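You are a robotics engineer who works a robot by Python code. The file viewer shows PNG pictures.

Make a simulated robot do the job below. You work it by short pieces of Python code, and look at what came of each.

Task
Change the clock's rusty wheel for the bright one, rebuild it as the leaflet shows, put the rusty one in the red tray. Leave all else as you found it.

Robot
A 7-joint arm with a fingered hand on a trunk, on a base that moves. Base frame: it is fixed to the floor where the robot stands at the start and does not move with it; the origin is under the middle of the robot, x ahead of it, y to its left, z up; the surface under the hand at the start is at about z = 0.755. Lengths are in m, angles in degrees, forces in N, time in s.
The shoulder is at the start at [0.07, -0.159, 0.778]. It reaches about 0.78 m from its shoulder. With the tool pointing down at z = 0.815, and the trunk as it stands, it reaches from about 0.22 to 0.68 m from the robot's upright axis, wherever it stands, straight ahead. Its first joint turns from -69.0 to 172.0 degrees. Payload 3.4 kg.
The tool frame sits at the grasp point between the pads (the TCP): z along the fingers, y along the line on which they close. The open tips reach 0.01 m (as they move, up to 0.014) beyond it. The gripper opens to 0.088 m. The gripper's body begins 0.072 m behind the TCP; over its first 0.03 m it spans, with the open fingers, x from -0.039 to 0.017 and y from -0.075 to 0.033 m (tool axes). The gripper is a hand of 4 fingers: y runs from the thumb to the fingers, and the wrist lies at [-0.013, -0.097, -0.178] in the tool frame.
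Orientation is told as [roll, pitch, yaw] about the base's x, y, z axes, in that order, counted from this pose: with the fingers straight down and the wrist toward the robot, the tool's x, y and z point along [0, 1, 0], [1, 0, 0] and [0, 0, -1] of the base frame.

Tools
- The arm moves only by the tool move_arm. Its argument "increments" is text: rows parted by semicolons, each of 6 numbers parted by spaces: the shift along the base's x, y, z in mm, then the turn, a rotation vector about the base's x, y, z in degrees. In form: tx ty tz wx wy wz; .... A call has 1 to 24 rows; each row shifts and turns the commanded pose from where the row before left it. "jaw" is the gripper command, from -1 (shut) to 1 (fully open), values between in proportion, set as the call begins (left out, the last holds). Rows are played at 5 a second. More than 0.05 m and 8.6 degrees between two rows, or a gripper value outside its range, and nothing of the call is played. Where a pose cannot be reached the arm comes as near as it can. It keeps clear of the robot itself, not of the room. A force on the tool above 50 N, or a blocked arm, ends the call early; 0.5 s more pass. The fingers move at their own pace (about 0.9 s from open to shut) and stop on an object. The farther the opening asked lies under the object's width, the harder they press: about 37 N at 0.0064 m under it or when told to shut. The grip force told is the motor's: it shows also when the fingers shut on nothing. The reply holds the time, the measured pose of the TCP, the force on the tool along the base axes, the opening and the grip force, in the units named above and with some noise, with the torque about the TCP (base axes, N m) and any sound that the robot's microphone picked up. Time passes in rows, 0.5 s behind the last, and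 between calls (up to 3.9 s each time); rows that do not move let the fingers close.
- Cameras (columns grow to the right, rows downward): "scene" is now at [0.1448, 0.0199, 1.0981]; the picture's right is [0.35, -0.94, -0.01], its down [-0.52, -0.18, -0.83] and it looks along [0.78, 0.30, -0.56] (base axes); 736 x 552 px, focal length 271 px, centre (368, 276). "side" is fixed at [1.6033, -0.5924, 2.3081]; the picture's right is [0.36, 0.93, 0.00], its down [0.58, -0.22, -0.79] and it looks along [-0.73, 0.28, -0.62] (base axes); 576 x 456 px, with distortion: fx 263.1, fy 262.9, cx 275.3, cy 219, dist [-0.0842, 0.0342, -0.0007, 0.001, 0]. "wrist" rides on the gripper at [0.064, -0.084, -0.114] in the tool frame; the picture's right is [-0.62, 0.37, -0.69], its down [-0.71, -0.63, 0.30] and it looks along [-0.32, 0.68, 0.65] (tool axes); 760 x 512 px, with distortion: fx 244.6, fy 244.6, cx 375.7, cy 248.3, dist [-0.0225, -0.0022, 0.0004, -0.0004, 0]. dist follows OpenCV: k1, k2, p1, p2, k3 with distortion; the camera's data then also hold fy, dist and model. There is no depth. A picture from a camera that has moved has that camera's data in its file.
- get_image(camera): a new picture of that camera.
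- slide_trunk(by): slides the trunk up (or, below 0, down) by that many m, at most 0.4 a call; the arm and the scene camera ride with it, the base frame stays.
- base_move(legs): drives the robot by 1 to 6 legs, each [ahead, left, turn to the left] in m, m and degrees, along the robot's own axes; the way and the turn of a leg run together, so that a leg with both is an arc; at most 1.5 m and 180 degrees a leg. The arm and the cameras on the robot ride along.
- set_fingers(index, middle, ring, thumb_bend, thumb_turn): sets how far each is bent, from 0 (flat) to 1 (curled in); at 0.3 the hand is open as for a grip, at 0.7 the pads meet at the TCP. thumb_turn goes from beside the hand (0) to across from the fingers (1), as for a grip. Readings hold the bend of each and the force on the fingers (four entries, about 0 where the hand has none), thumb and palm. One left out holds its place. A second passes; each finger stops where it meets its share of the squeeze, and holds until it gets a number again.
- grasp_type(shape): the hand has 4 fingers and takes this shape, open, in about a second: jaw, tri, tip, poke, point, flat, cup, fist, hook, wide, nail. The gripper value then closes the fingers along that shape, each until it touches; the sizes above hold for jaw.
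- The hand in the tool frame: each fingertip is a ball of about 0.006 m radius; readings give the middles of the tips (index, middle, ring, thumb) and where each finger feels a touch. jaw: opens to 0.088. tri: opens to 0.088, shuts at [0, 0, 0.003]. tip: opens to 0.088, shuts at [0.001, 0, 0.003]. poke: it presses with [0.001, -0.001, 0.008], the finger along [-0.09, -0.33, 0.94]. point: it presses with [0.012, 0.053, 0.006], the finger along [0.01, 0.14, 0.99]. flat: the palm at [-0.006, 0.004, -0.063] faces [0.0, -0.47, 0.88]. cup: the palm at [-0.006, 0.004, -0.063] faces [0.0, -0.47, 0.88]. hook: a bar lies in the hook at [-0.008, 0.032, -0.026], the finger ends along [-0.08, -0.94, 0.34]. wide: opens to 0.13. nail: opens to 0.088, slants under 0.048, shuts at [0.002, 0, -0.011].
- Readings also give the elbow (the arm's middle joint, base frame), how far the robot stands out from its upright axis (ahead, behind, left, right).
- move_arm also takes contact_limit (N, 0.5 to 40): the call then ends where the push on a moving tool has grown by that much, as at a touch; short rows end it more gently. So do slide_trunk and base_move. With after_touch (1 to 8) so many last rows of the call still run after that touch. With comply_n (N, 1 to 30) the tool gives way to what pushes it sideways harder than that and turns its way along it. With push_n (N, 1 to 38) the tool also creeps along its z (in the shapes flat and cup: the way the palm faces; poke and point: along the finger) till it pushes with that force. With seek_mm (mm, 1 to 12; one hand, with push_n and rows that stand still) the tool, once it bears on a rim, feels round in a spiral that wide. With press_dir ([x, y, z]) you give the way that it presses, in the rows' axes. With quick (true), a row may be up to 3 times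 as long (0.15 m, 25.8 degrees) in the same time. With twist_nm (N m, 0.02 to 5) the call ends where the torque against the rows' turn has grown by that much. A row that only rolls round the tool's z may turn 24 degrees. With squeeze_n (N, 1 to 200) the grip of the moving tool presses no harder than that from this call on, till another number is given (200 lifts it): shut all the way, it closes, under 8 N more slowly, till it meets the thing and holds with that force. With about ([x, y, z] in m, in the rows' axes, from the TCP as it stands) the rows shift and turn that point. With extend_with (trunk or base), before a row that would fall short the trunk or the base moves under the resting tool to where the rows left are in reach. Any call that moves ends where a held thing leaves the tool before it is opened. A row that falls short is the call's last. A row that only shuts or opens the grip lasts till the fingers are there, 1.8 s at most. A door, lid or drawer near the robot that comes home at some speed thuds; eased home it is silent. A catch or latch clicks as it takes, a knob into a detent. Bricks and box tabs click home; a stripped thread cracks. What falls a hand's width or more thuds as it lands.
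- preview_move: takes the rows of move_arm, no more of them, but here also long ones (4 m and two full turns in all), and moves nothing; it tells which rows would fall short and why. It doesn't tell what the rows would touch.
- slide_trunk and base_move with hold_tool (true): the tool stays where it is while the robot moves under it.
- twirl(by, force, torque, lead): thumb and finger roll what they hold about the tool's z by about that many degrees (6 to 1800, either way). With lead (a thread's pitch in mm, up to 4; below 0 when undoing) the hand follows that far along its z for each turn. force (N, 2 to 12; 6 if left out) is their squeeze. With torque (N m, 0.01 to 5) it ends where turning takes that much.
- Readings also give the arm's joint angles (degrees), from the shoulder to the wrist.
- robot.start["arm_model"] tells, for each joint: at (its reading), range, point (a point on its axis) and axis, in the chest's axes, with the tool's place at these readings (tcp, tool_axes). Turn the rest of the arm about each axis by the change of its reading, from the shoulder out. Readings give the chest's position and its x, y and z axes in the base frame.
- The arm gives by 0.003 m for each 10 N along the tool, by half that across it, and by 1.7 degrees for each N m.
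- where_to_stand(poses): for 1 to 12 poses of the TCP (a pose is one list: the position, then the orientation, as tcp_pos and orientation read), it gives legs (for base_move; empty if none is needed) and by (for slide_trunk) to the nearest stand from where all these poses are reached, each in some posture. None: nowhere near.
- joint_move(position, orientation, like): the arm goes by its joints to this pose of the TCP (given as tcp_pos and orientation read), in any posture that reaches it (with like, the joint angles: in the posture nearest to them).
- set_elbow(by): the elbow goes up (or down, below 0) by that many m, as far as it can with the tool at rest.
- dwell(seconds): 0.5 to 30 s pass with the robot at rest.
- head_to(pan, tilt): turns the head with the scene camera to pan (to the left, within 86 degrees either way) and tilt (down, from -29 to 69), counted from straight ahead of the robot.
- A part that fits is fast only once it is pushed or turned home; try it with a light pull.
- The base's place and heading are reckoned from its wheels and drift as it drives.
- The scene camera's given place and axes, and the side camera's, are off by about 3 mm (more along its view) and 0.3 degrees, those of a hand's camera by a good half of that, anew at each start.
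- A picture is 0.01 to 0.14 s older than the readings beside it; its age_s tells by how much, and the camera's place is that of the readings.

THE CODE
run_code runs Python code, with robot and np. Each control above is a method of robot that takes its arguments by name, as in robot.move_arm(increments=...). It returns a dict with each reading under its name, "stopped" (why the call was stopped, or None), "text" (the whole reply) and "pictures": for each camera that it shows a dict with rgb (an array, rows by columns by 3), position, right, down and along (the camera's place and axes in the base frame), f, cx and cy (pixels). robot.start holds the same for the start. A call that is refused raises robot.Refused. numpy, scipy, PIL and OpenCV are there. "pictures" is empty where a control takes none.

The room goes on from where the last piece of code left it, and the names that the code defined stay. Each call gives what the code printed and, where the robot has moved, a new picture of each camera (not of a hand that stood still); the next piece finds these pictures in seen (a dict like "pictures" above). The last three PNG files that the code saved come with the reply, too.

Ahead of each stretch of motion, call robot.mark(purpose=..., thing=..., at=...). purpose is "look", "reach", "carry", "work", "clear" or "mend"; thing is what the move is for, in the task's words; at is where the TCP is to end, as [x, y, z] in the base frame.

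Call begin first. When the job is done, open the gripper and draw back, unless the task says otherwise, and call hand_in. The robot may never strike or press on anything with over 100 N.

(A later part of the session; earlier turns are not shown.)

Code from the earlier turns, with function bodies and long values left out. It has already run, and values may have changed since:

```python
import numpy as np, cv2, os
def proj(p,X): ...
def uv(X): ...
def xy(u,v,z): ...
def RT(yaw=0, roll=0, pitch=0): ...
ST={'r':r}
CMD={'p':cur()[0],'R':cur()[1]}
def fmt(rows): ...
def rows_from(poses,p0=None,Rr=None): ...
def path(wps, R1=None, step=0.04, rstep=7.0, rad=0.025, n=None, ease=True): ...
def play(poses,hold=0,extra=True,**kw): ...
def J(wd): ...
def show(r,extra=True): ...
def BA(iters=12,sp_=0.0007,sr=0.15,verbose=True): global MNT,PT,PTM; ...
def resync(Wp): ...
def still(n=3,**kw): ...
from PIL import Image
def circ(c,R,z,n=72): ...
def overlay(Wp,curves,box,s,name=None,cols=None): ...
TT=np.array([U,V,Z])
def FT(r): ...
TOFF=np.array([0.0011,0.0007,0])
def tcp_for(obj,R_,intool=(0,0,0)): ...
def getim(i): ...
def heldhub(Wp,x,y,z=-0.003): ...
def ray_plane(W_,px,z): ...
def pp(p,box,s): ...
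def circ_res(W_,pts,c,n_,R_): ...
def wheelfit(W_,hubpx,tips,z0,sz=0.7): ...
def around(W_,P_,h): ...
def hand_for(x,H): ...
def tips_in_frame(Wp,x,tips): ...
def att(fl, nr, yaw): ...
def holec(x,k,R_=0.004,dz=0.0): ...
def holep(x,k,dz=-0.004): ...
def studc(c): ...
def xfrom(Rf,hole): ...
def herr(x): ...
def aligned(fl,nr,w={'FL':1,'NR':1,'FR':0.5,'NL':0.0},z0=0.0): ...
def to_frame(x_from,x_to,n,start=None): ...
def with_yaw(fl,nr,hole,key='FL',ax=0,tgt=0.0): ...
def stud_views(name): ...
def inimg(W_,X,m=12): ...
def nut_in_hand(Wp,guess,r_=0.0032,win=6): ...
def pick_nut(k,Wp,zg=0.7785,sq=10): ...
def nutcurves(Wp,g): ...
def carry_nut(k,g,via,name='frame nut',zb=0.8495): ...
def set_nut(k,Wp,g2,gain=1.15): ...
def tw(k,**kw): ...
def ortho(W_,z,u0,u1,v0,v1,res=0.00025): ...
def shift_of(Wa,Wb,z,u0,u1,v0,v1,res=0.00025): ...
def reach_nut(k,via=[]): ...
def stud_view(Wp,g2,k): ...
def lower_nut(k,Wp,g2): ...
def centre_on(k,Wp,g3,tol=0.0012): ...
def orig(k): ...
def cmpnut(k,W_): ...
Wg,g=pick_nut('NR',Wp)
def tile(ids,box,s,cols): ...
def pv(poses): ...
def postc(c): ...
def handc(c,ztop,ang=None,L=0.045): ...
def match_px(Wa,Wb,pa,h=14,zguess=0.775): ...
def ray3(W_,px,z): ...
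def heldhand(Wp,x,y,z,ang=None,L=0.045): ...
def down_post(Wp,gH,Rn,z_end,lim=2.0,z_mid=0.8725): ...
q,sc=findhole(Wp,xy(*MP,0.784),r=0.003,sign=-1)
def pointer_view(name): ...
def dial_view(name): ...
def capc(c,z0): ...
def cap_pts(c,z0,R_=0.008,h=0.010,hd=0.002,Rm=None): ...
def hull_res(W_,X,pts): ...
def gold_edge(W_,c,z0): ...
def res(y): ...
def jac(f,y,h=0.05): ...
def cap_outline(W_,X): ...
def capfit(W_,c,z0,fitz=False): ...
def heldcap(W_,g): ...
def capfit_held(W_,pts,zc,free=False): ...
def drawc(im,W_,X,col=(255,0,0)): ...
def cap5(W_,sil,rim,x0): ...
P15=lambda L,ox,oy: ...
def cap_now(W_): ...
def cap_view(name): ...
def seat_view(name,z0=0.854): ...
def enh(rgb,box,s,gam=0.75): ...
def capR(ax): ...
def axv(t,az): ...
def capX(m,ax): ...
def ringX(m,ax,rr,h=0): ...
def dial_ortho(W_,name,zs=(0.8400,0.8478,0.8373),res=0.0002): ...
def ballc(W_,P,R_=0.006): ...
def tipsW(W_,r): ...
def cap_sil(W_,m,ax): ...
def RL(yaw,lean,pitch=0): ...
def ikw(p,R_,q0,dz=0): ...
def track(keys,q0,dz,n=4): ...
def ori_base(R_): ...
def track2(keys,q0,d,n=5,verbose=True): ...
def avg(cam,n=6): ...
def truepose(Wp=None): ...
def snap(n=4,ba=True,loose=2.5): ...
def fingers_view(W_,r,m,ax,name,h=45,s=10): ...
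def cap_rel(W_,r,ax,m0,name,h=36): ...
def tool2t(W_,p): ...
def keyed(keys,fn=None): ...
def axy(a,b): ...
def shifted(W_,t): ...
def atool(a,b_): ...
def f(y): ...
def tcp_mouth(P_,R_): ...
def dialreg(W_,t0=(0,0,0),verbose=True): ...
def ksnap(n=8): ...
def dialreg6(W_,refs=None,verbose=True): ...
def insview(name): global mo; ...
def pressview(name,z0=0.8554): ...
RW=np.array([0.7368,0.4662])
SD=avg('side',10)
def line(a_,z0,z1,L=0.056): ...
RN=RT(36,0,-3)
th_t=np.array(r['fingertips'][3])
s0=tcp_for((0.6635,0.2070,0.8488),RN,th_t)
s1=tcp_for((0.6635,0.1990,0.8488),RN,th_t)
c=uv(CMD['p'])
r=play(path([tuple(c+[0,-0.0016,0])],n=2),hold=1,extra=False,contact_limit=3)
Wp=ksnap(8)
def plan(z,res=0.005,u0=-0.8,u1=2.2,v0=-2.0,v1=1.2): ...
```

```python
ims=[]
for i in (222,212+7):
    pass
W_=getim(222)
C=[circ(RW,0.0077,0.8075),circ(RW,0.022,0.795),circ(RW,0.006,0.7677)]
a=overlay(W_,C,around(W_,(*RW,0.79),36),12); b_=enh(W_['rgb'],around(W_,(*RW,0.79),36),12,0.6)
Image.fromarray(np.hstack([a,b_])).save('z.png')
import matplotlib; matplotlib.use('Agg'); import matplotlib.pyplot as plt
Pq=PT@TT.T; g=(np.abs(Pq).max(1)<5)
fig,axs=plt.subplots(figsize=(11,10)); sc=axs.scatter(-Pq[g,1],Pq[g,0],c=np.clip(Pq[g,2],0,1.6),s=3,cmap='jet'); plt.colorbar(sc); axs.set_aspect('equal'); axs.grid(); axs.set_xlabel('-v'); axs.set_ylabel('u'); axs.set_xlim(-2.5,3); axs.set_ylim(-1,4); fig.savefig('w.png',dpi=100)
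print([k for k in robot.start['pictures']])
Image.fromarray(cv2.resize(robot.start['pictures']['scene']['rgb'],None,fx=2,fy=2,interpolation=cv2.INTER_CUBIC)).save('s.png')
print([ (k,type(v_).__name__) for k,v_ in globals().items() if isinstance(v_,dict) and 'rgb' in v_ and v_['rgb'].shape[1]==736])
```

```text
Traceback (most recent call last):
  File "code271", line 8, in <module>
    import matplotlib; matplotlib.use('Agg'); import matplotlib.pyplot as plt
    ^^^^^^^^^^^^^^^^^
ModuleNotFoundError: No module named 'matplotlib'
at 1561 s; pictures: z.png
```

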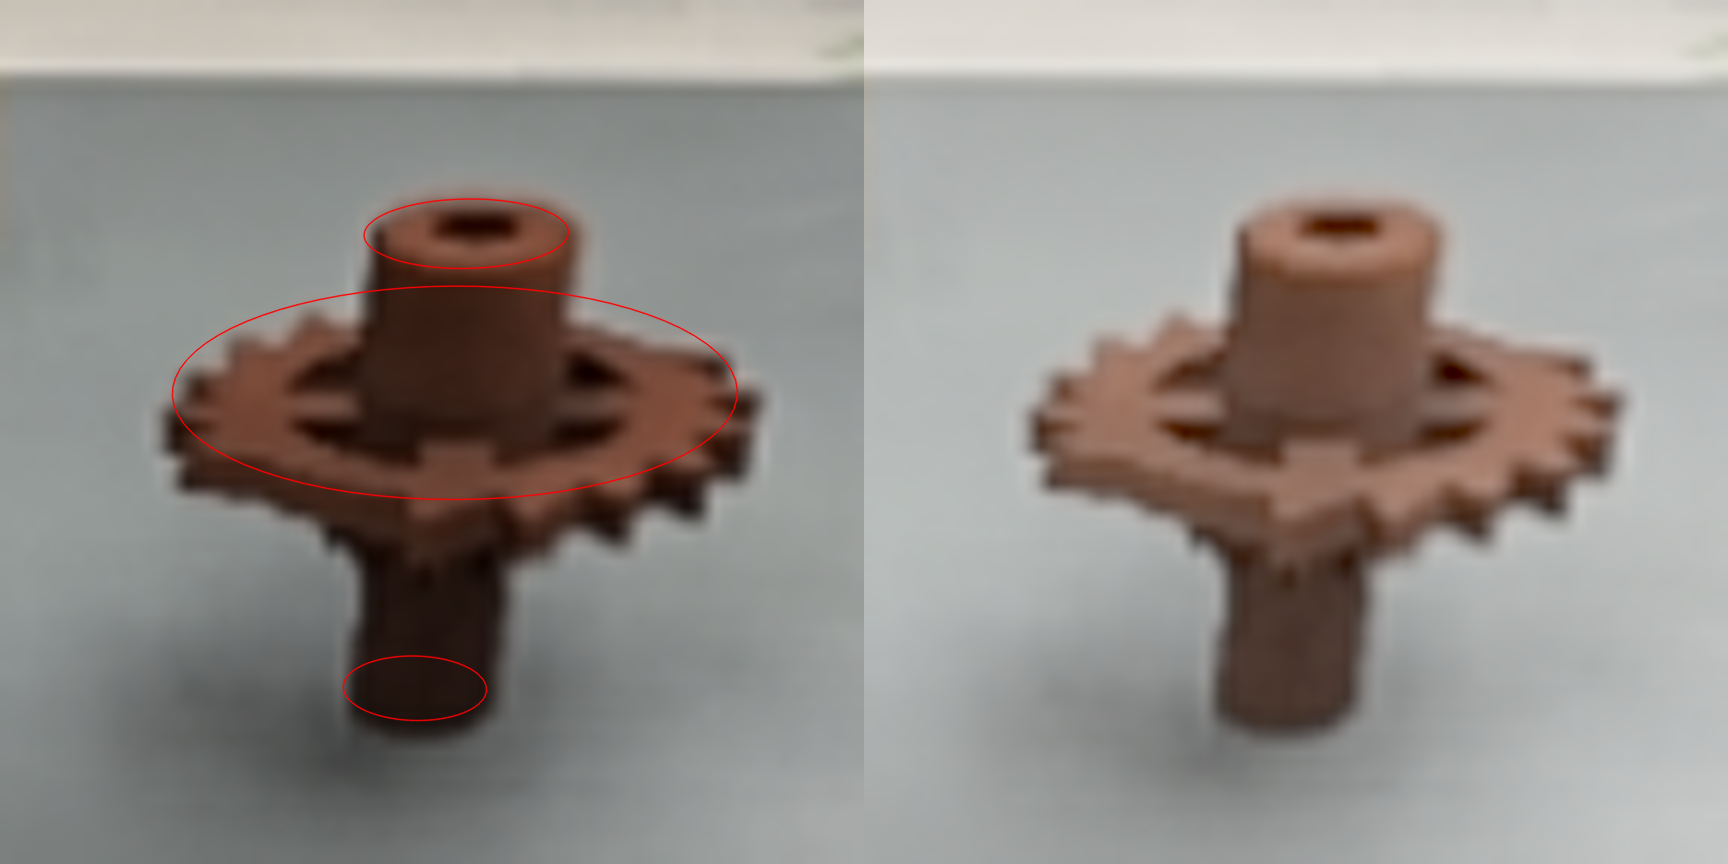

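```python
import inspect
from PIL import Image
for c in ['scene','side','wrist']:
    W_=avg(c,6)
    im=Image.fromarray(np.clip(W_['rgb'],0,255).astype(np.uint8))
    im=im.resize((im.width*2,im.height*2),Image.LANCZOS) if c!='side' else im.resize((im.width*3,im.height*3),Image.LANCZOS)
    im.save(f'{c}_now.png')
```

```text
at 1561 s; pictures: scene_now.png, side_now.png, wrist_now.png
```

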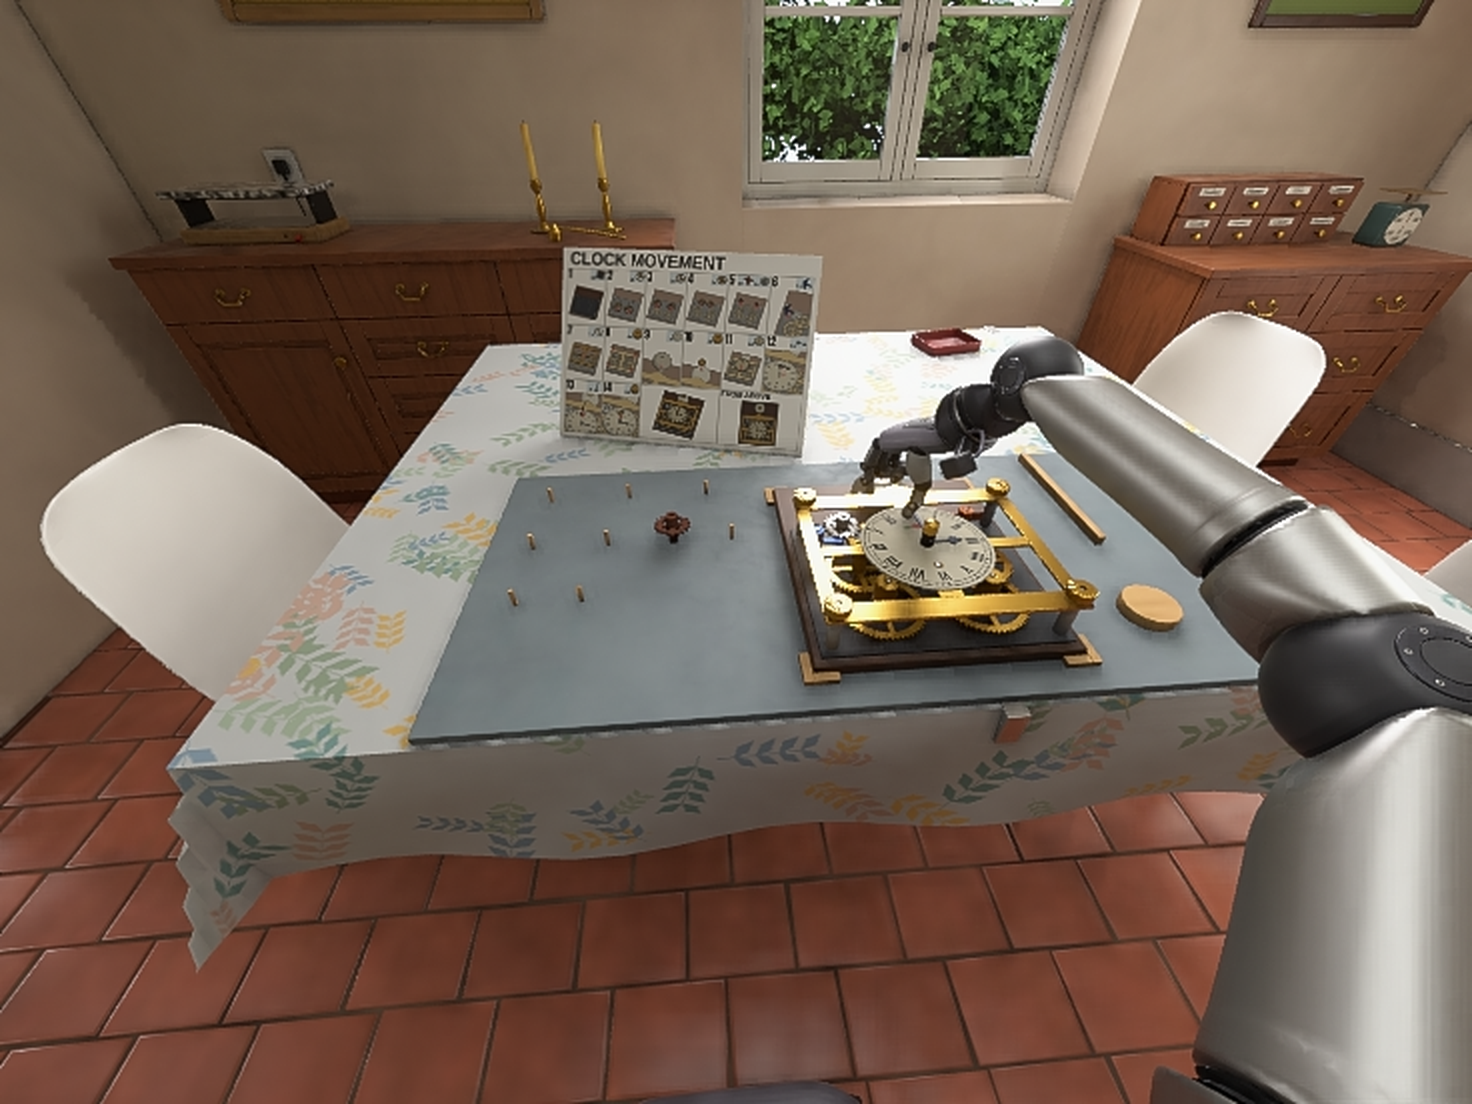

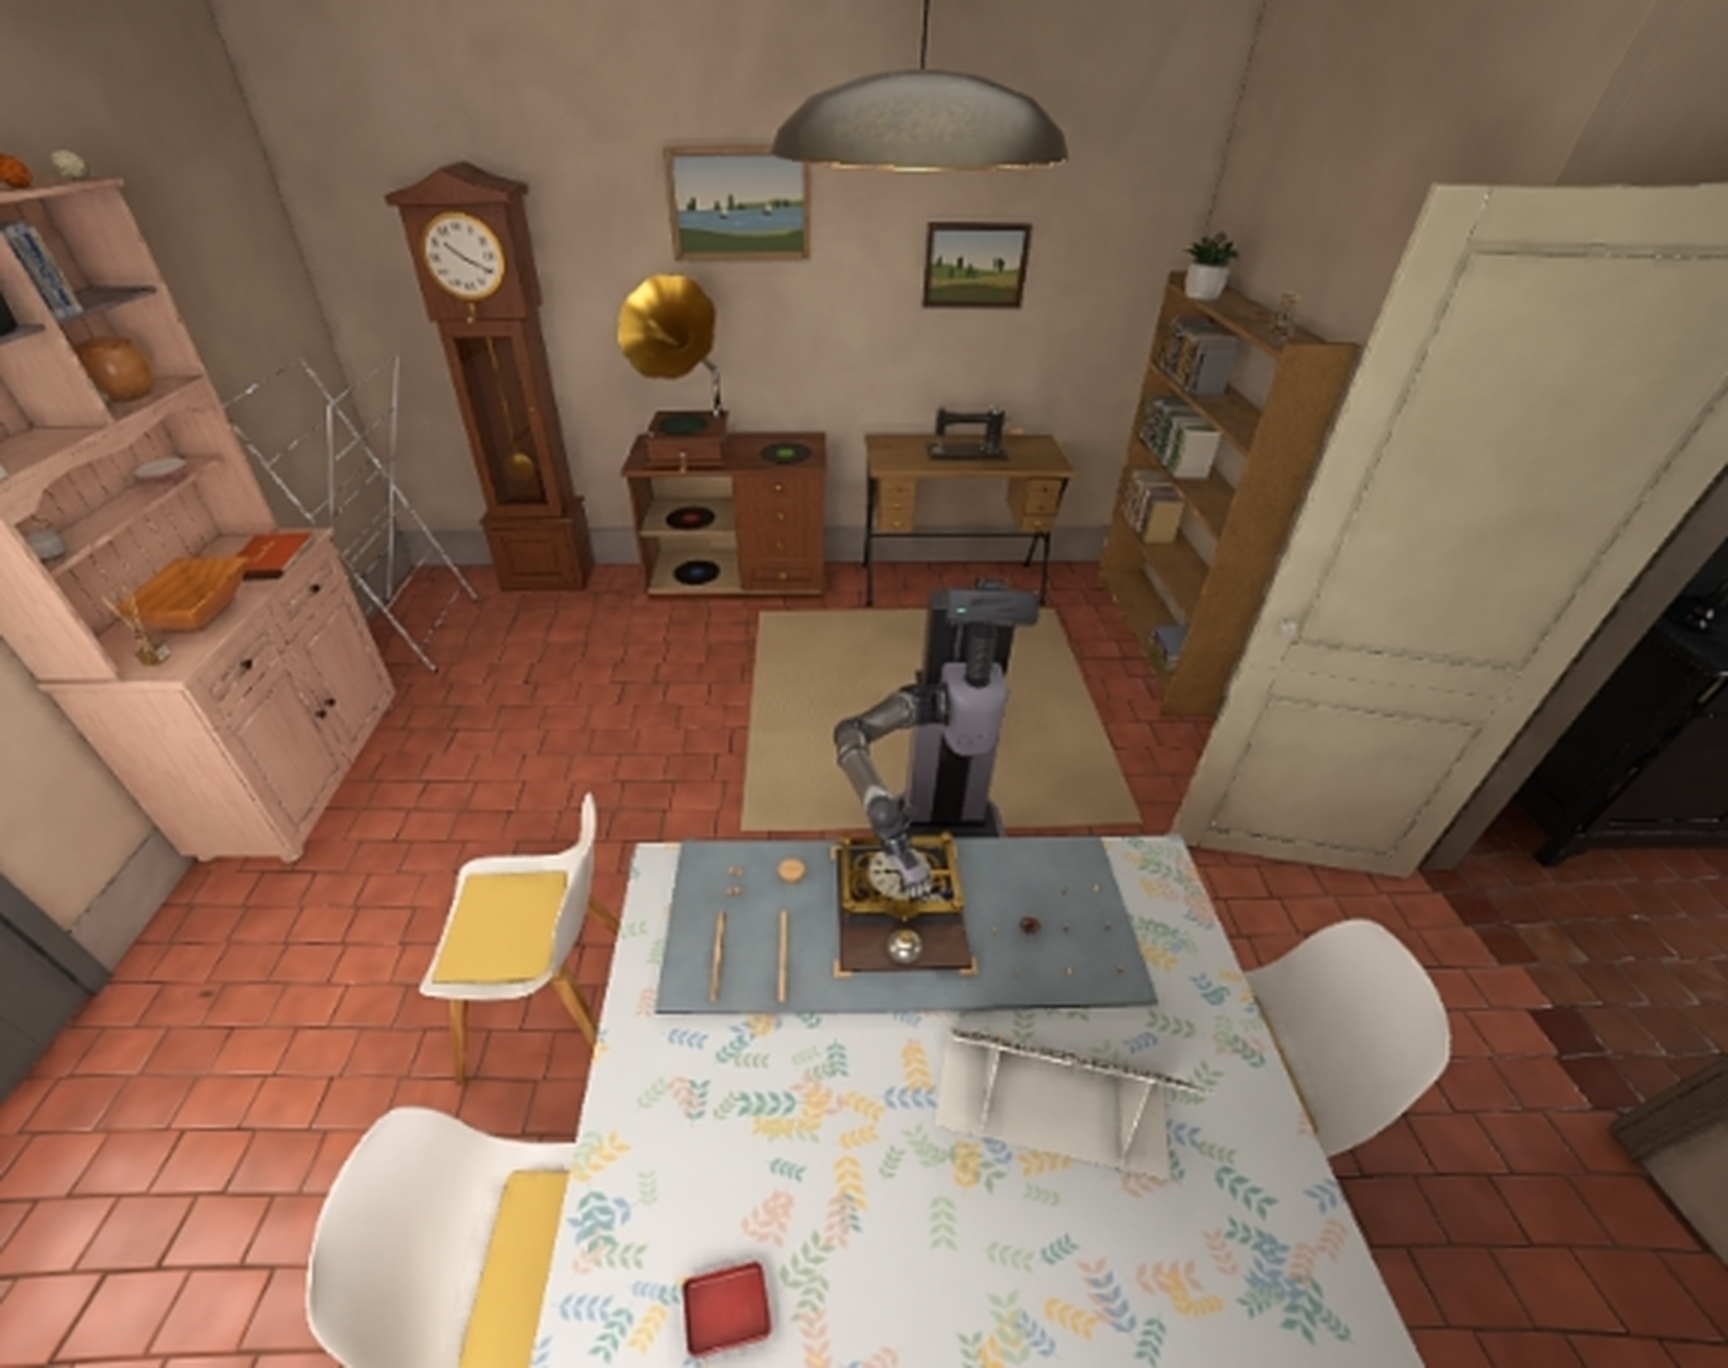

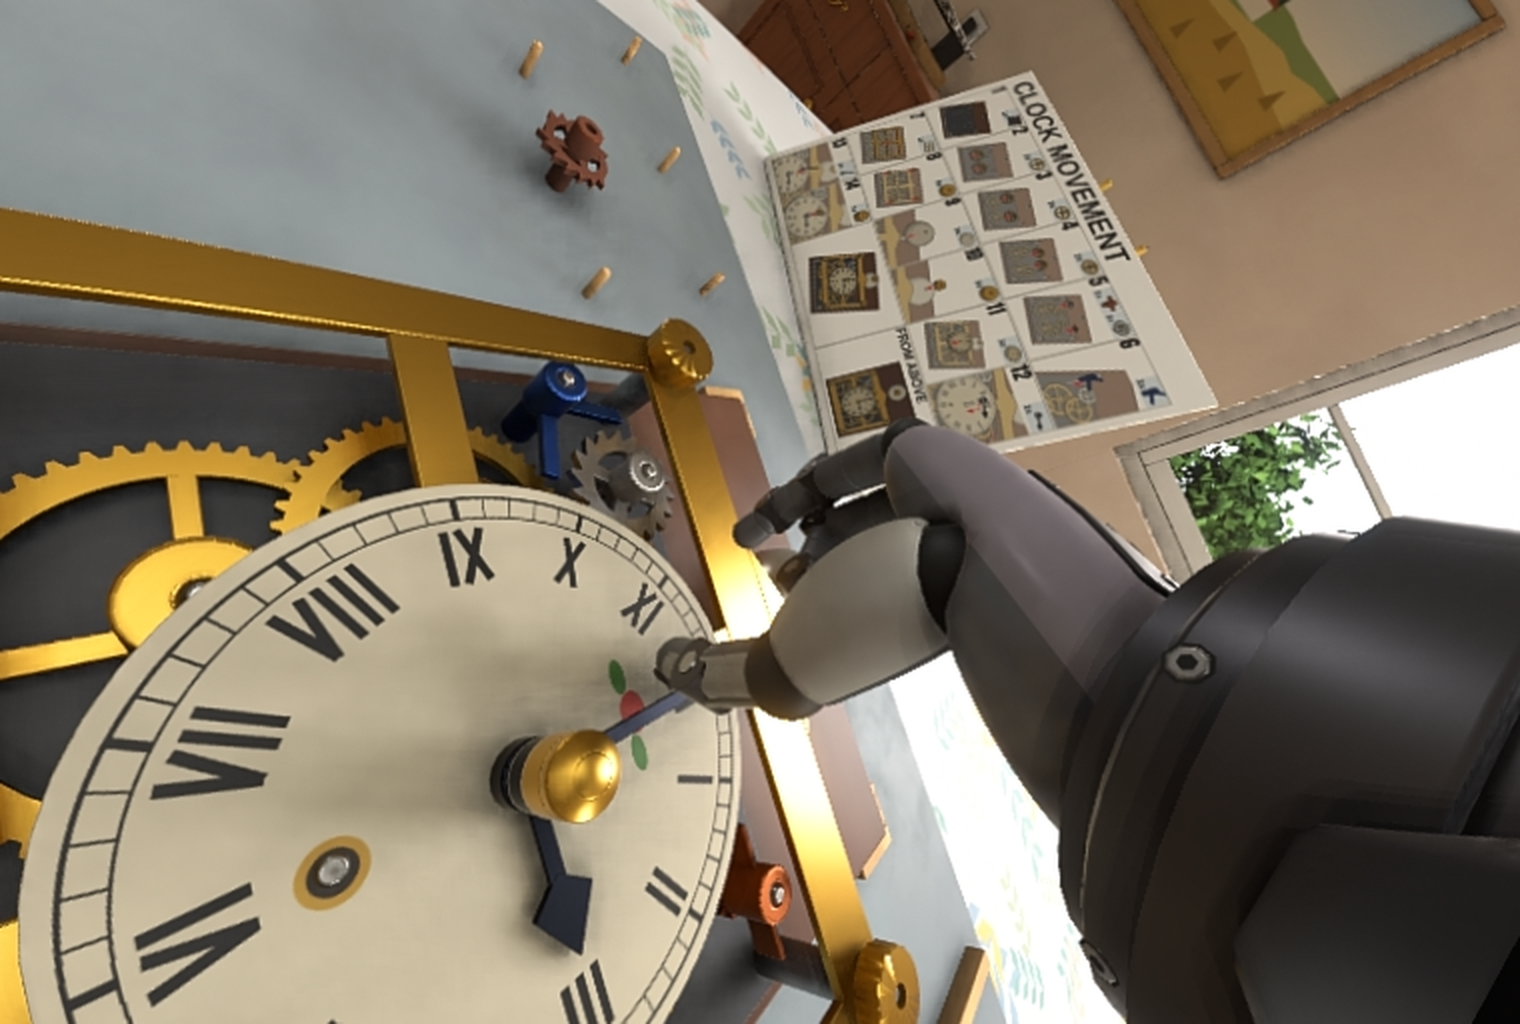

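```python
c0=uv(CMD['p']); print(c0)
P=path([(c0[0],c0[1]+0.0035,c0[2]+0.002),(c0[0]+0.001,c0[1]+0.005,0.895),(0.722,0.40,0.895),(0.7364,0.4646,0.852)],RT(30),rad=0.02,n=13)
# keep the first 2 cm slow and without a turn
P0=[(xy(c0[0],c0[1]+0.003,c0[2]+0.002),CMD['R']),(xy(c0[0],c0[1]+0.004,c0[2]+0.012),CMD['R'])]
sv=dict(CMD); CMD['p']=P0[-1][0]
P1=path([(c0[0]+0.001,c0[1]+0.005,0.897),(0.722,0.40,0.895),(0.7364,0.4646,0.852)],RT(30),rad=0.025,n=12)
CMD.update(sv)
P=P0+P1
for p,R in P: print(np.round(uv(p),4))
t=robot.preview_move(increments=fmt(rows_from(P)))['text']; print(t[:200])
if t.startswith('every'):
    robot.mark(purpose='clear',thing='clock',at=list(P[3][0]))
    robot.mark(purpose='reach',thing='rusty wheel',at=list(xy(0.7364,0.4646,0.805)))
    r=play(P)
    r=robot.grasp_type(shape='tri'); show(r)
    W=ksnap(8)
    box=around(W,(0.7368,0.4662,0.80),60)
    cs=[np.array([xy(0.7368+R_*np.cos(a),0.4662+R_*np.sin(a),z) for a in np.linspace(0,2*np.pi,60)]) for R_,z in [(0.0077,0.8075),(0.023,0.795),(0.006,0.767)]]
    overlay(W,cs,box,8,'w1.png')
```

```text
[0.6853 0.2105 0.8527]
[0.6853 0.2135 0.8547]
[0.6853 0.2145 0.8647]
[0.6857 0.2149 0.8778]
[0.6877 0.223  0.8937]
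[0.6922 0.2461 0.8967]
[0.6975 0.2733 0.8964]
[0.7032 0.3028 0.8961]
[0.7091 0.3335 0.8957]
[0.7151 0.3642 0.8954]
[0.7208 0.3936 0.8931]
[0.7261 0.4185 0.8826]
[0.7305 0.4382 0.8696]
[0.734  0.4539 0.8591]
[0.7364 0.4646 0.852 ]
every row is in reach
fingertips at the last pose, as now bent (base frame): [[0.874, 0.195, 0.849], [0.847, 0.183, 0.892], [0.846, 0.169, 0.899], [0.822, 0.186, 0.85]]
t 1564.4 uvz [0.7386 0.4659 0.8535] ori [-0.33 -0.22 29.88] F [0.43 0.58 0.1 ] T [ 0.003 -0.009  0.04 ] w 0.04 gf 0.0 stop None
   cmd [0.7364 0.4646 0.852 ] tips [[-0.0004, 0.0265, 0.0026], [-0.0068, -0.003, -0.0402], [-0.021, -0.0059, -0.0473], [0.0, -0.027, 0.0025]] ff [0.1, 0.1, 0.0, 0.0, 0.1, 0.0] q [108.7, 0.4, 71.1, 28.7, -63.7, -60.5, -2.7]
t 1565.3 uvz [0.7386 0.4661 0.8534] ori [-0.34 -0.24 29.9 ] F [ 0.22 -0.03 -0.1 ] T [ 0.01  -0.028 -0.02 ] w 0.0815 gf 0.1 stop None
   cmd [0.7364 0.4646 0.852 ] tips [[0.0073, 0.0496, 0.0012], [-0.0062, 0.0453, 0.0026], [-0.021, -0.0059, -0.0473], [0.0004, -0.0497, 0.0008]] ff [0.0, 0.0, 0.0, 0.0, 0.1, 0.0] q [108.7, 0.4, 71.1, 28.8, -63.7, -60.5, -2.7]
at 1565 s; pictures: scene, wrist, side, w1.png
```

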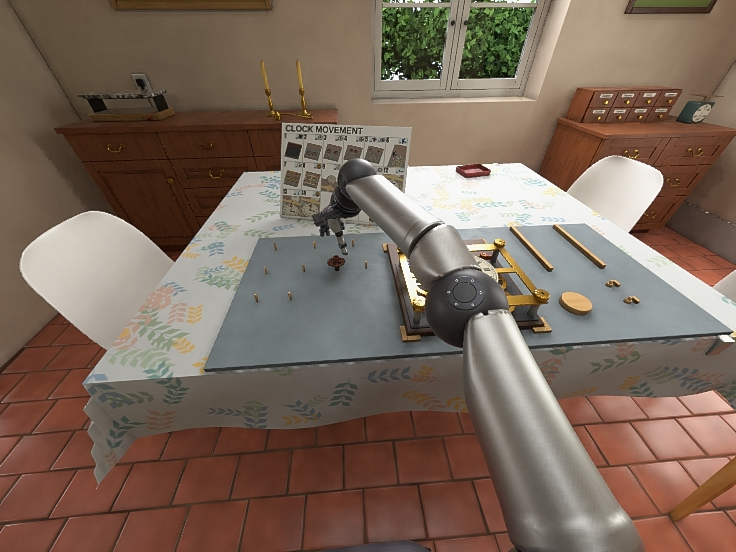

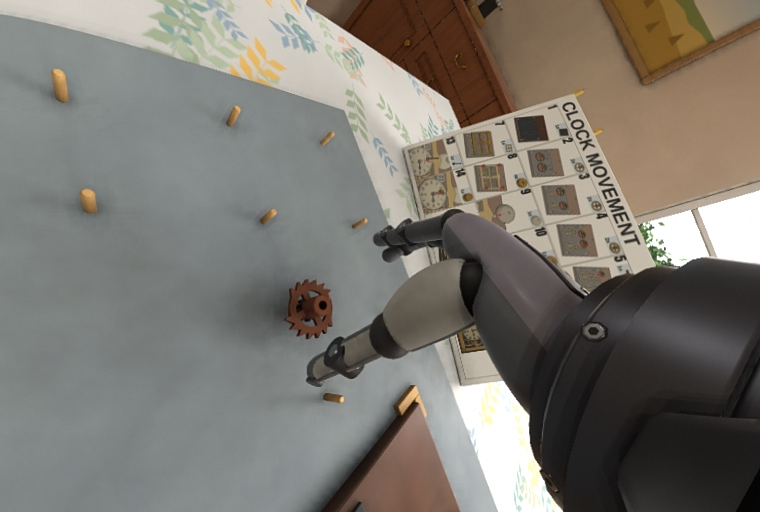

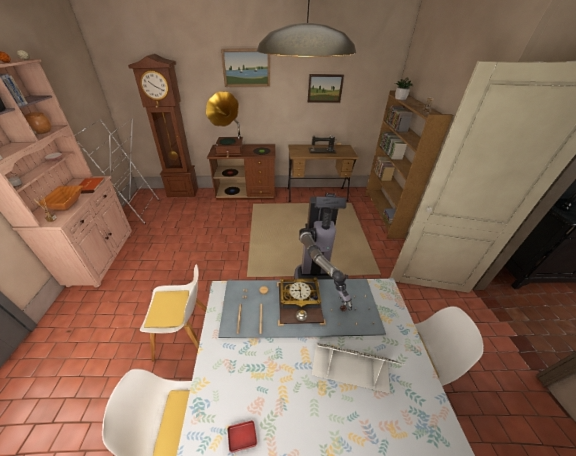

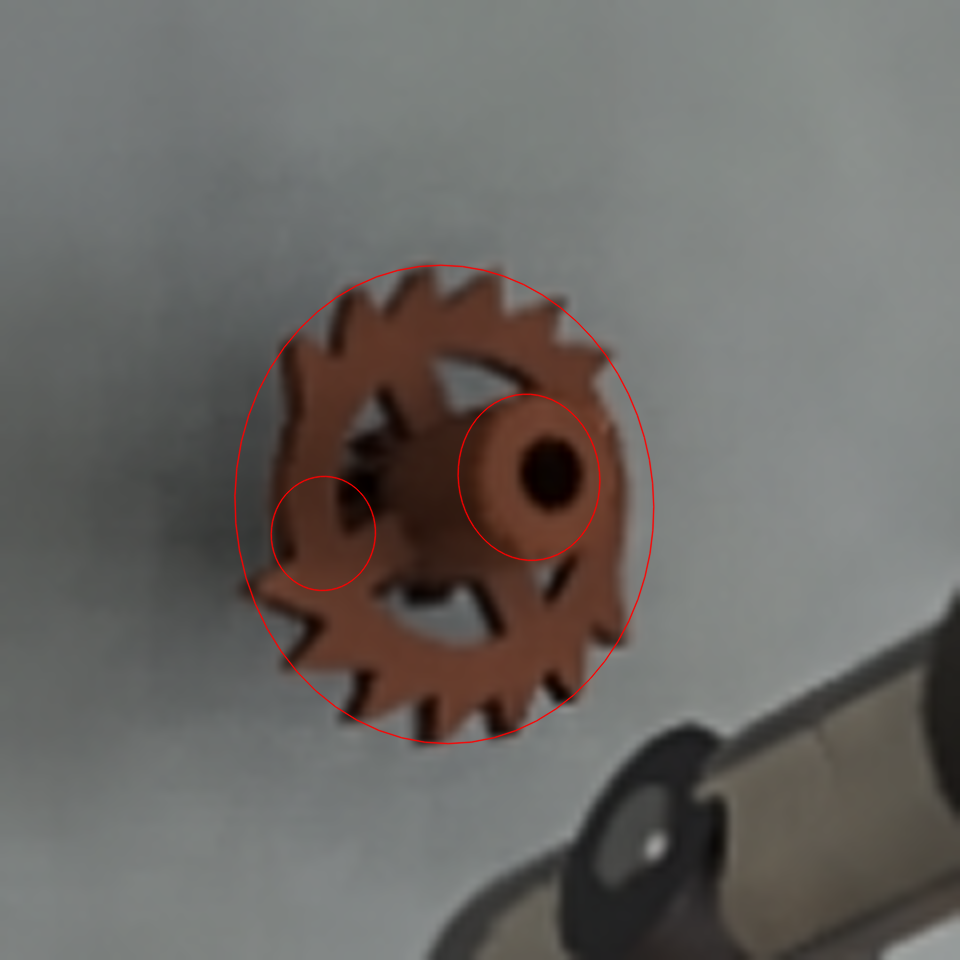

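```python
print(ST['r']['elbow'],uv(np.array(ST['r']['elbow'])))
Wa=W_  # wrist picture from above the clock
boxa=around(Wa,(0.7368,0.4662,0.80),30)
cs=[np.array([xy(0.7368+R_*np.cos(a),0.4662+R_*np.sin(a),z) for a in np.linspace(0,2*np.pi,60)]) for R_,z in [(0.0077,0.8075),(0.023,0.795),(0.006,0.767)]]
overlay(Wa,cs,boxa,16,'w2.png'); print(boxa,box)
S_=avg('scene',8)
q=proj(S_,xy(0.7368,0.4662,0.79))[0]; bs=(int(q[0]-25),int(q[1]-25),int(q[0]+25),int(q[1]+25))
overlay(S_,cs,bs,18,'w3.png'); print(bs)
```

```text
[0.4667, 0.148, 0.9807] [0.389  0.2973 0.9807]
(261, 38, 321, 98) (254, 246, 374, 366)
(309, 239, 359, 289)
at 1565 s; pictures: w2.png, w3.png
```

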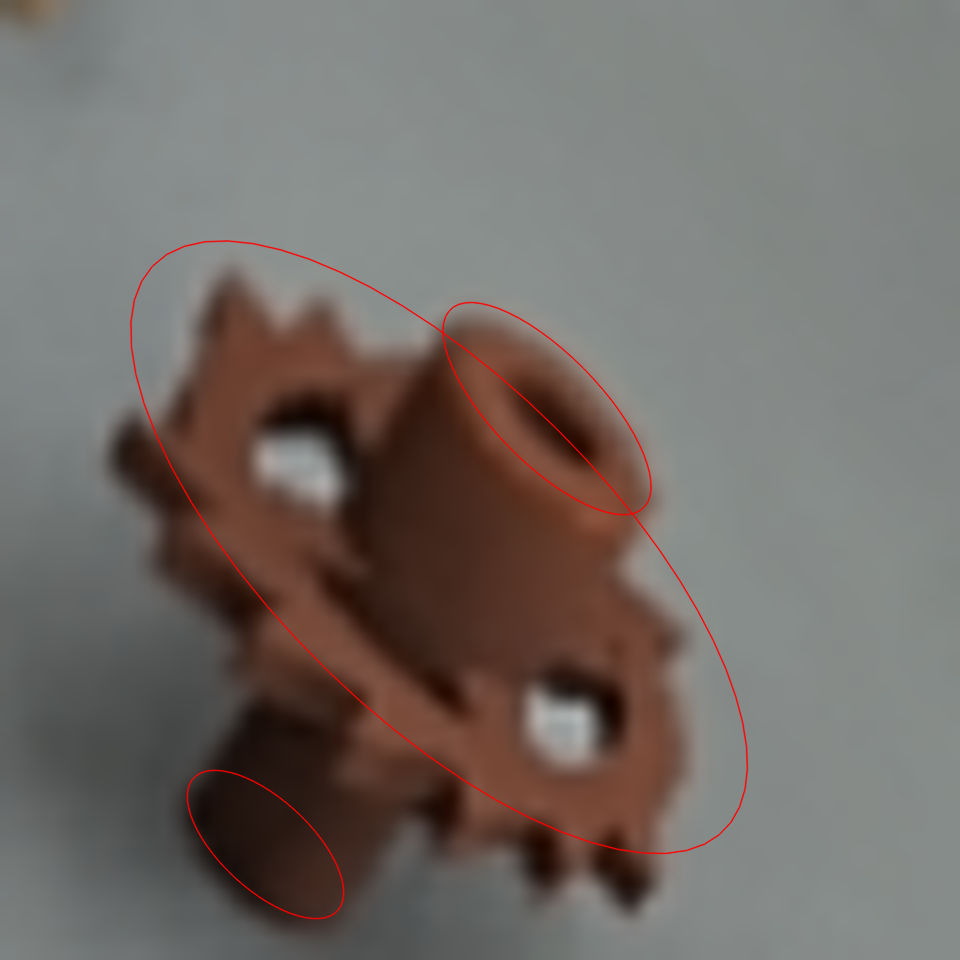

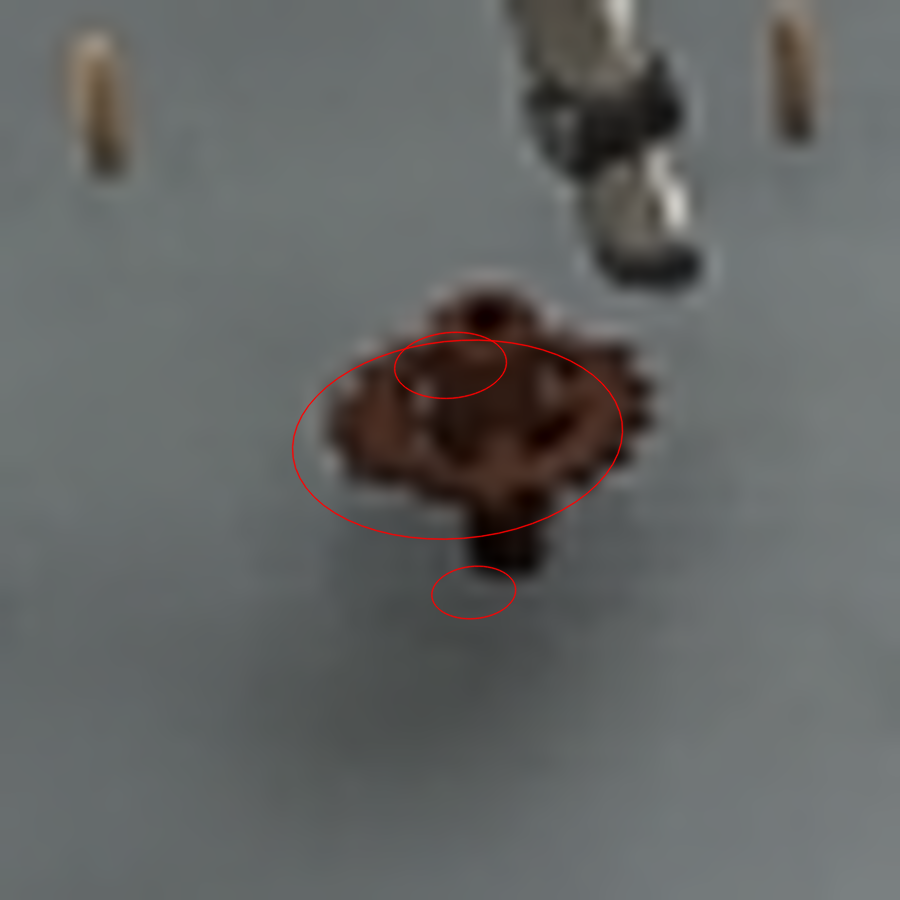

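```python
from scipy.optimize import least_squares
def tri2(obs,x0=(0.737,0.466,0.80)):
    f=lambda y: np.concatenate([proj(w,xy(*y))[0]-p for w,p in obs])
    s=least_squares(f,x0,diff_step=1e-4); return s.x,s.fun
print(tri2([(W,pp((551,474),box,8)),(Wa,pp((549,420),boxa,16))]))
print(tri2([(W,pp((445,505),box,8)),(Wa,pp((425,575),boxa,16))]))
print(uv(ray3(W,pp((551,474),box,8),0.8075)),uv(ray3(W,pp((445,505),box,8),0.794)))
print(uv(W['tcp']),TOFF)
```

```text
(array([0.738 , 0.4657, 0.8079]), array([-0.8399,  0.136 ,  1.2144, -0.0854]))
(array([0.736 , 0.4658, 0.7928]), array([-0.2347,  0.0357,  0.3337, -0.0177]))
[0.739  0.4655 0.8075] [0.7354 0.4658 0.794 ]
[0.7386 0.4661 0.8534] [0.0011 0.0007 0.    ]
at 1565 s; pictures: none, as the robot has not moved
```

```python
tg=np.array([0.7368,0.4638,0.8052])
P=path([tuple(tg)],RT(30),n=6)
t=robot.preview_move(increments=fmt(rows_from(P)))['text']; print(t[:100])
robot.mark(purpose='reach',thing='rusty wheel',at=list(xy(*tg)))
r=play(P,jaw=J(0.028),contact_limit=4)
W=ksnap(8)
tp=tipsW(W,r); print(np.round(tp,4))
box=around(W,(0.7368,0.4662,0.80),60)
cs=[np.array([xy(0.738+0.0077*np.cos(a),0.4657+0.0077*np.sin(a),0.8079) for a in np.linspace(0,2*np.pi,60)])]+[ballc(W,xy(*tp[i])) for i in (0,1,3)]
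overlay(W,cs,box,8,'w1.png');
```

```text
every row is in reach
fingertips at the last pose, as now bent (base frame): [[0.897, 0.205, 0.804],
t 1567.7 uvz [0.738  0.4636 0.8052] ori [-0.44 -0.25 30.01] F [ 0.06 -1.04 -0.1 ] T [ 0.007 -0.019 -0.01 ] w 0.0269 gf 0.1 stop None
   cmd [0.7368 0.4638 0.8052] tips [[0.0071, 0.02, 0.0034], [-0.0065, 0.0201, 0.0033], [-0.0201, -0.0063, -0.0452], [0.001, -0.0208, 0.0027]] ff [0.2, 0.0, 0.0, 0.1, 0.0, 0.0] q [105.4, 5.3, 71.4, 39.0, -69.3, -54.4, 2.7]
[[0.7518 0.481  0.8018]
 [0.7587 0.4693 0.802 ]
 [0.7423 0.4445 0.8505]
 [0.7195 0.4553 0.8024]]
at 1568 s; pictures: scene, wrist, side, w1.png
```

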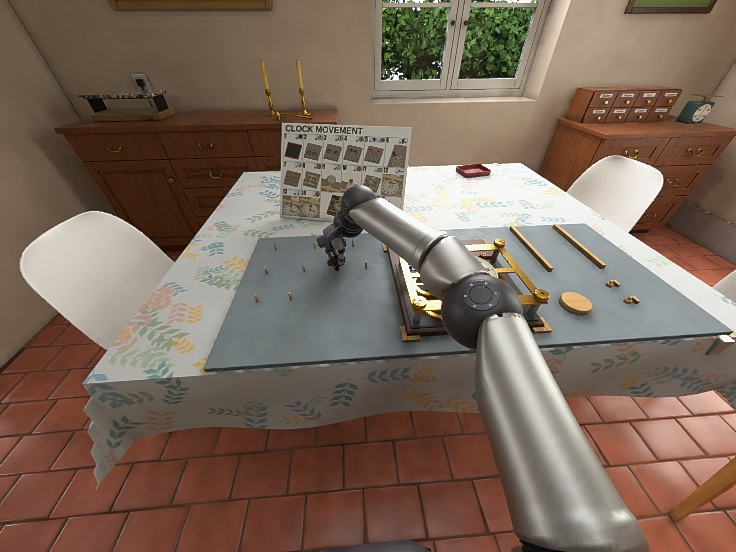

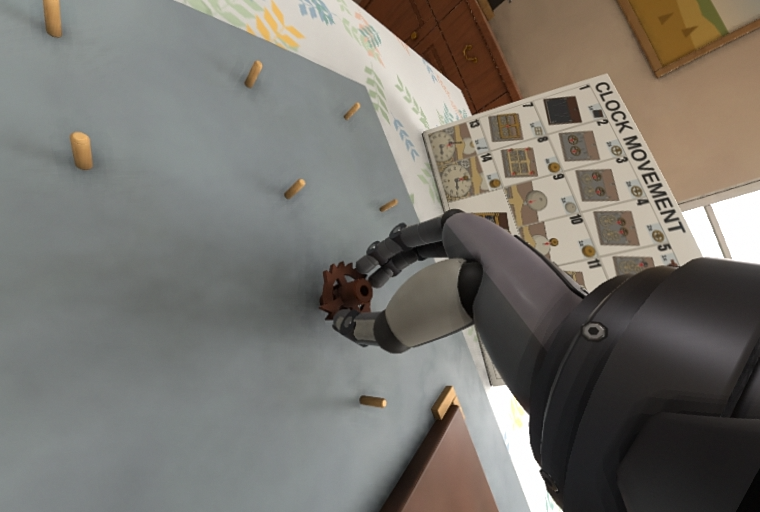

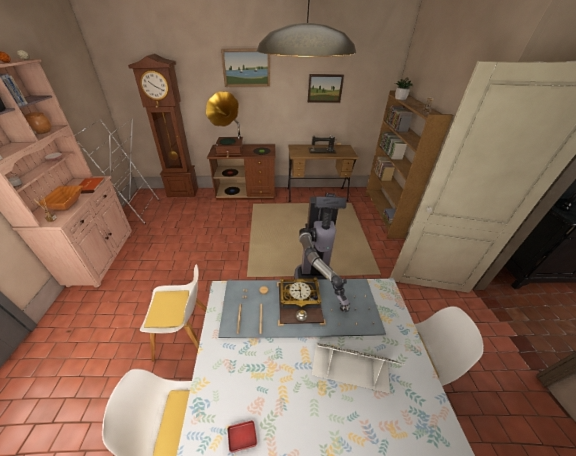

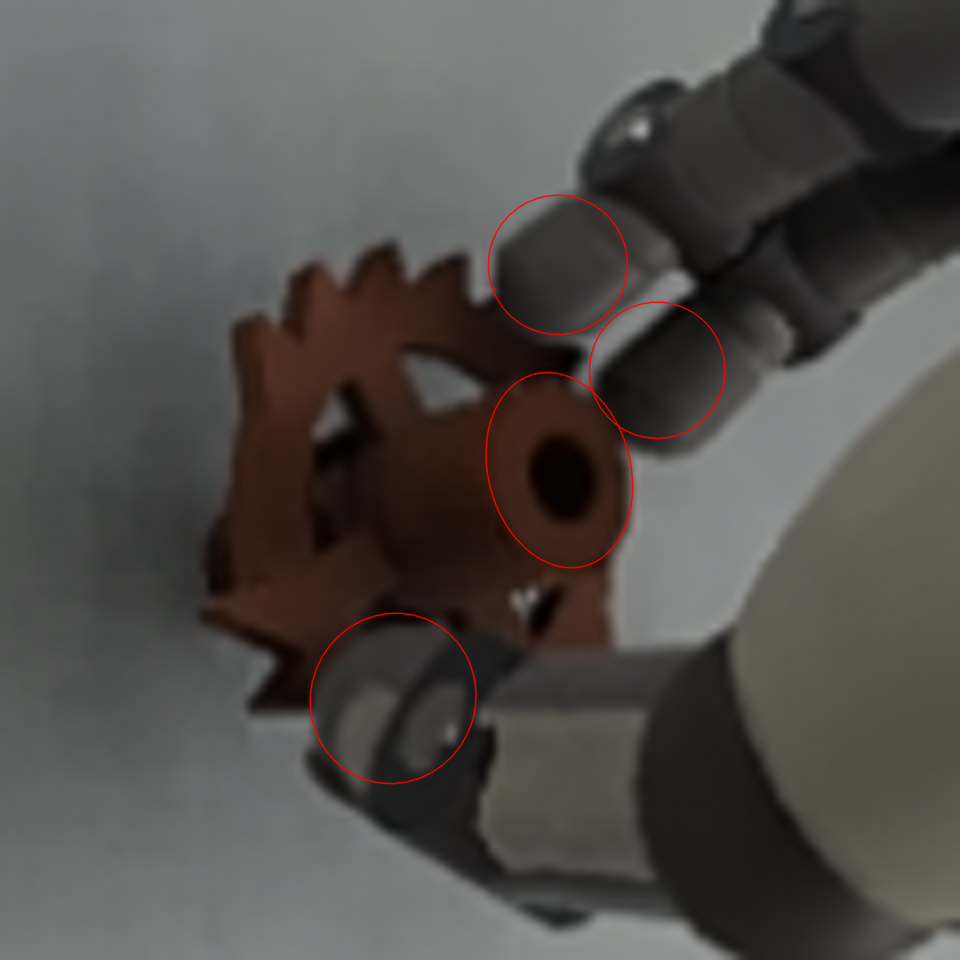

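```python
robot.mark(purpose='reach',thing='rusty wheel',at=list(CMD['p']))
r=still(3,jaw=-1,squeeze_n=4); FT(r)
G0=ksnap(8); t0=r['clock']
overlay(G0,[],box,8,'w1.png');
print(r['text'])
```

```text
t 1569.4 uvz [0.7379 0.4634 0.805 ] ori [-0.45 -0.25 30.01] F [-0.17  0.47  0.4 ] T [ 0.016 -0.015  0.02 ] w 0.0174 gf 3.1 stop None
   cmd [0.7368 0.4638 0.8052] tips [[0.0072, 0.0148, 0.0027], [-0.0063, 0.0078, 0.0028], [-0.0215, -0.0055, -0.0488], [0.0, -0.0134, 0.0014]] ff [0.0, 1.5, 0.0, 0.0, 0.7, 0.1] q [105.4, 5.3, 71.4, 39.0, -69.3, -54.4, 2.7]
   > mean force: [0.05, 0.07, 0.77]
   > touch: [-, [-0.0058, 0.0045, 0.005], -, [0.0022, -0.0092, 0.0016]]
   F uvz [0.02 0.08 0.77] T uvz [ 0.016 -0.015  0.02 ] w 0.0174 ff [0.0, 1.5, 0.0, 0.0, 0.7, 0.1] tips [[0.0072, 0.0148, 0.0027], [0.0, -0.0134, 0.0014]] touch [None, [-0.0058, 0.0045, 0.005], None, [0.0022, -0.0092, 0.0016]] None
clock: 1569.4
tcp_pos: [0.8487, 0.1895, 0.8039]
orientation: [-0.4, -0.2, 10.1]
wrist_force: [0.0, 0.5, 0.4]
mean force: [0.05, 0.07, 0.77]
wrist_torque: [0.01, -0.02, 0.02]
grip_width: 0.0174
grip_force: 3.1
shape: tri
bend: [0.62, 0.69, 0.97, 0.61, 1.0]
finger forces: [0.0, 1.5, 0.0, 0.0, 0.7, 0.1]
fingertips: [[0.0072, 0.0148, 0.0027], [-0.0063, 0.0078, 0.0028], [-0.0215, -0.0055, -0.0488], [0.0, -0.0134, 0.0014]]
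touch: [-, [-0.0058, 0.0045, 0.005], -, [0.0022, -0.0092, 0.0016]]
joint angles: [105.4, 5.3, 71.4, 39.0, -69.3, -54.4, 2.7]
elbow: [0.463, 0.1263, 0.9632]
joints allow a turn about the tool's z of: [50.0, -10.0]
trunk travel left (down, up): [-0.521, 0.319]
robot x, y, heading: [0.1899, 0.3854, -19.1]
stands out: [0.73, 0.247, 0.262, 0.255]
chest position: [0.1904, 0.3871, 0.8977]
chest axes: [[0.9449, -0.3274, -0.0011], [0.3274, 0.9449, 0.0007], [0.0008, -0.001, 1.0]]
head pan, tilt: [-4.9, 40.0]
at 1569 s; pictures: scene, wrist, side, w1.png
```

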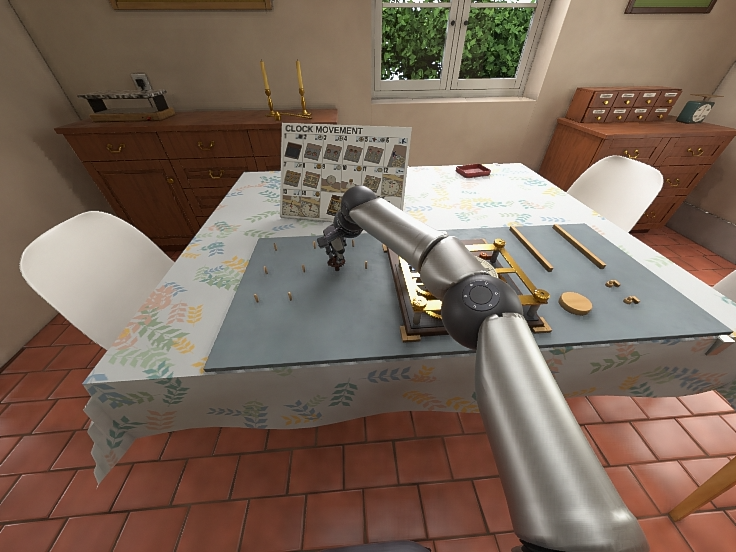

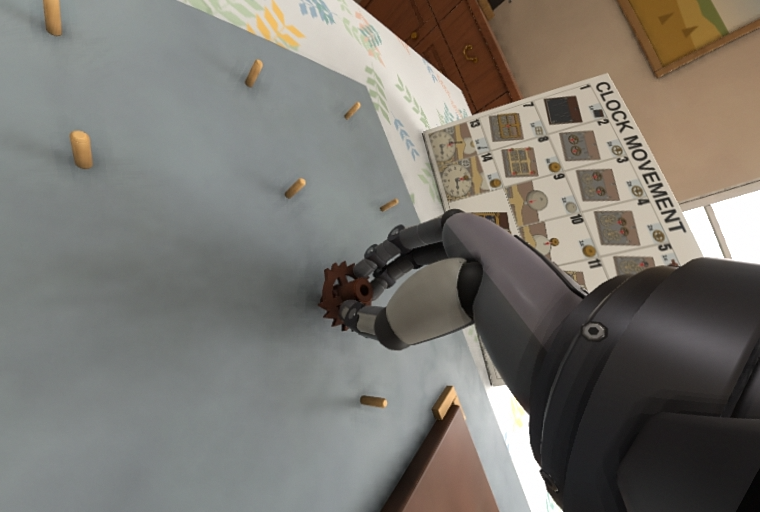

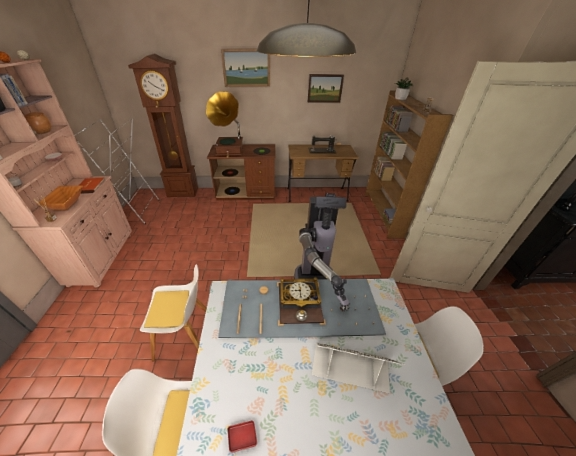

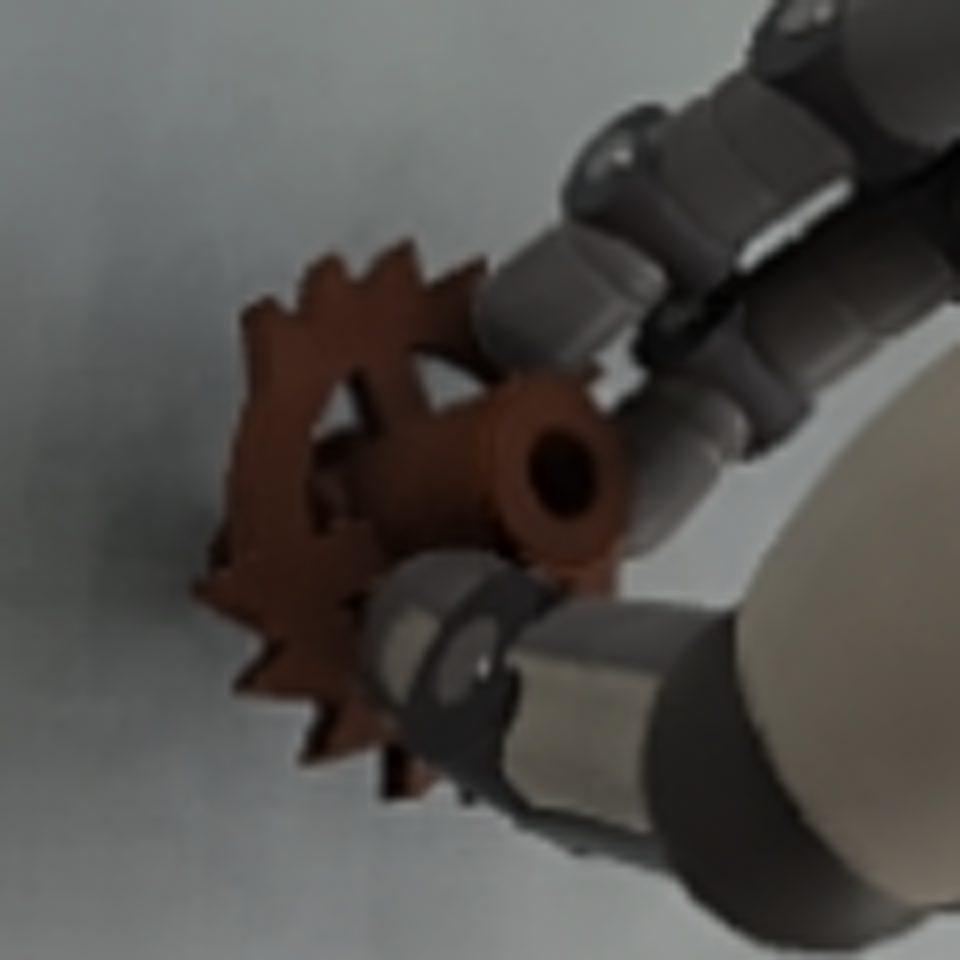

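```python
g=robot.get_image(camera='wrist'); print(g['text'])
Wk=ksnap(6)
hubT=Wk['Rt'].T@(xy(0.7372,0.4657,0.802)-Wk['tcp'])-TOFF; print(hubT)
```

```text
taken
[ 0.0013 -0.0002  0.003 ]
at 1569 s; pictures: none, as the robot has not moved
```

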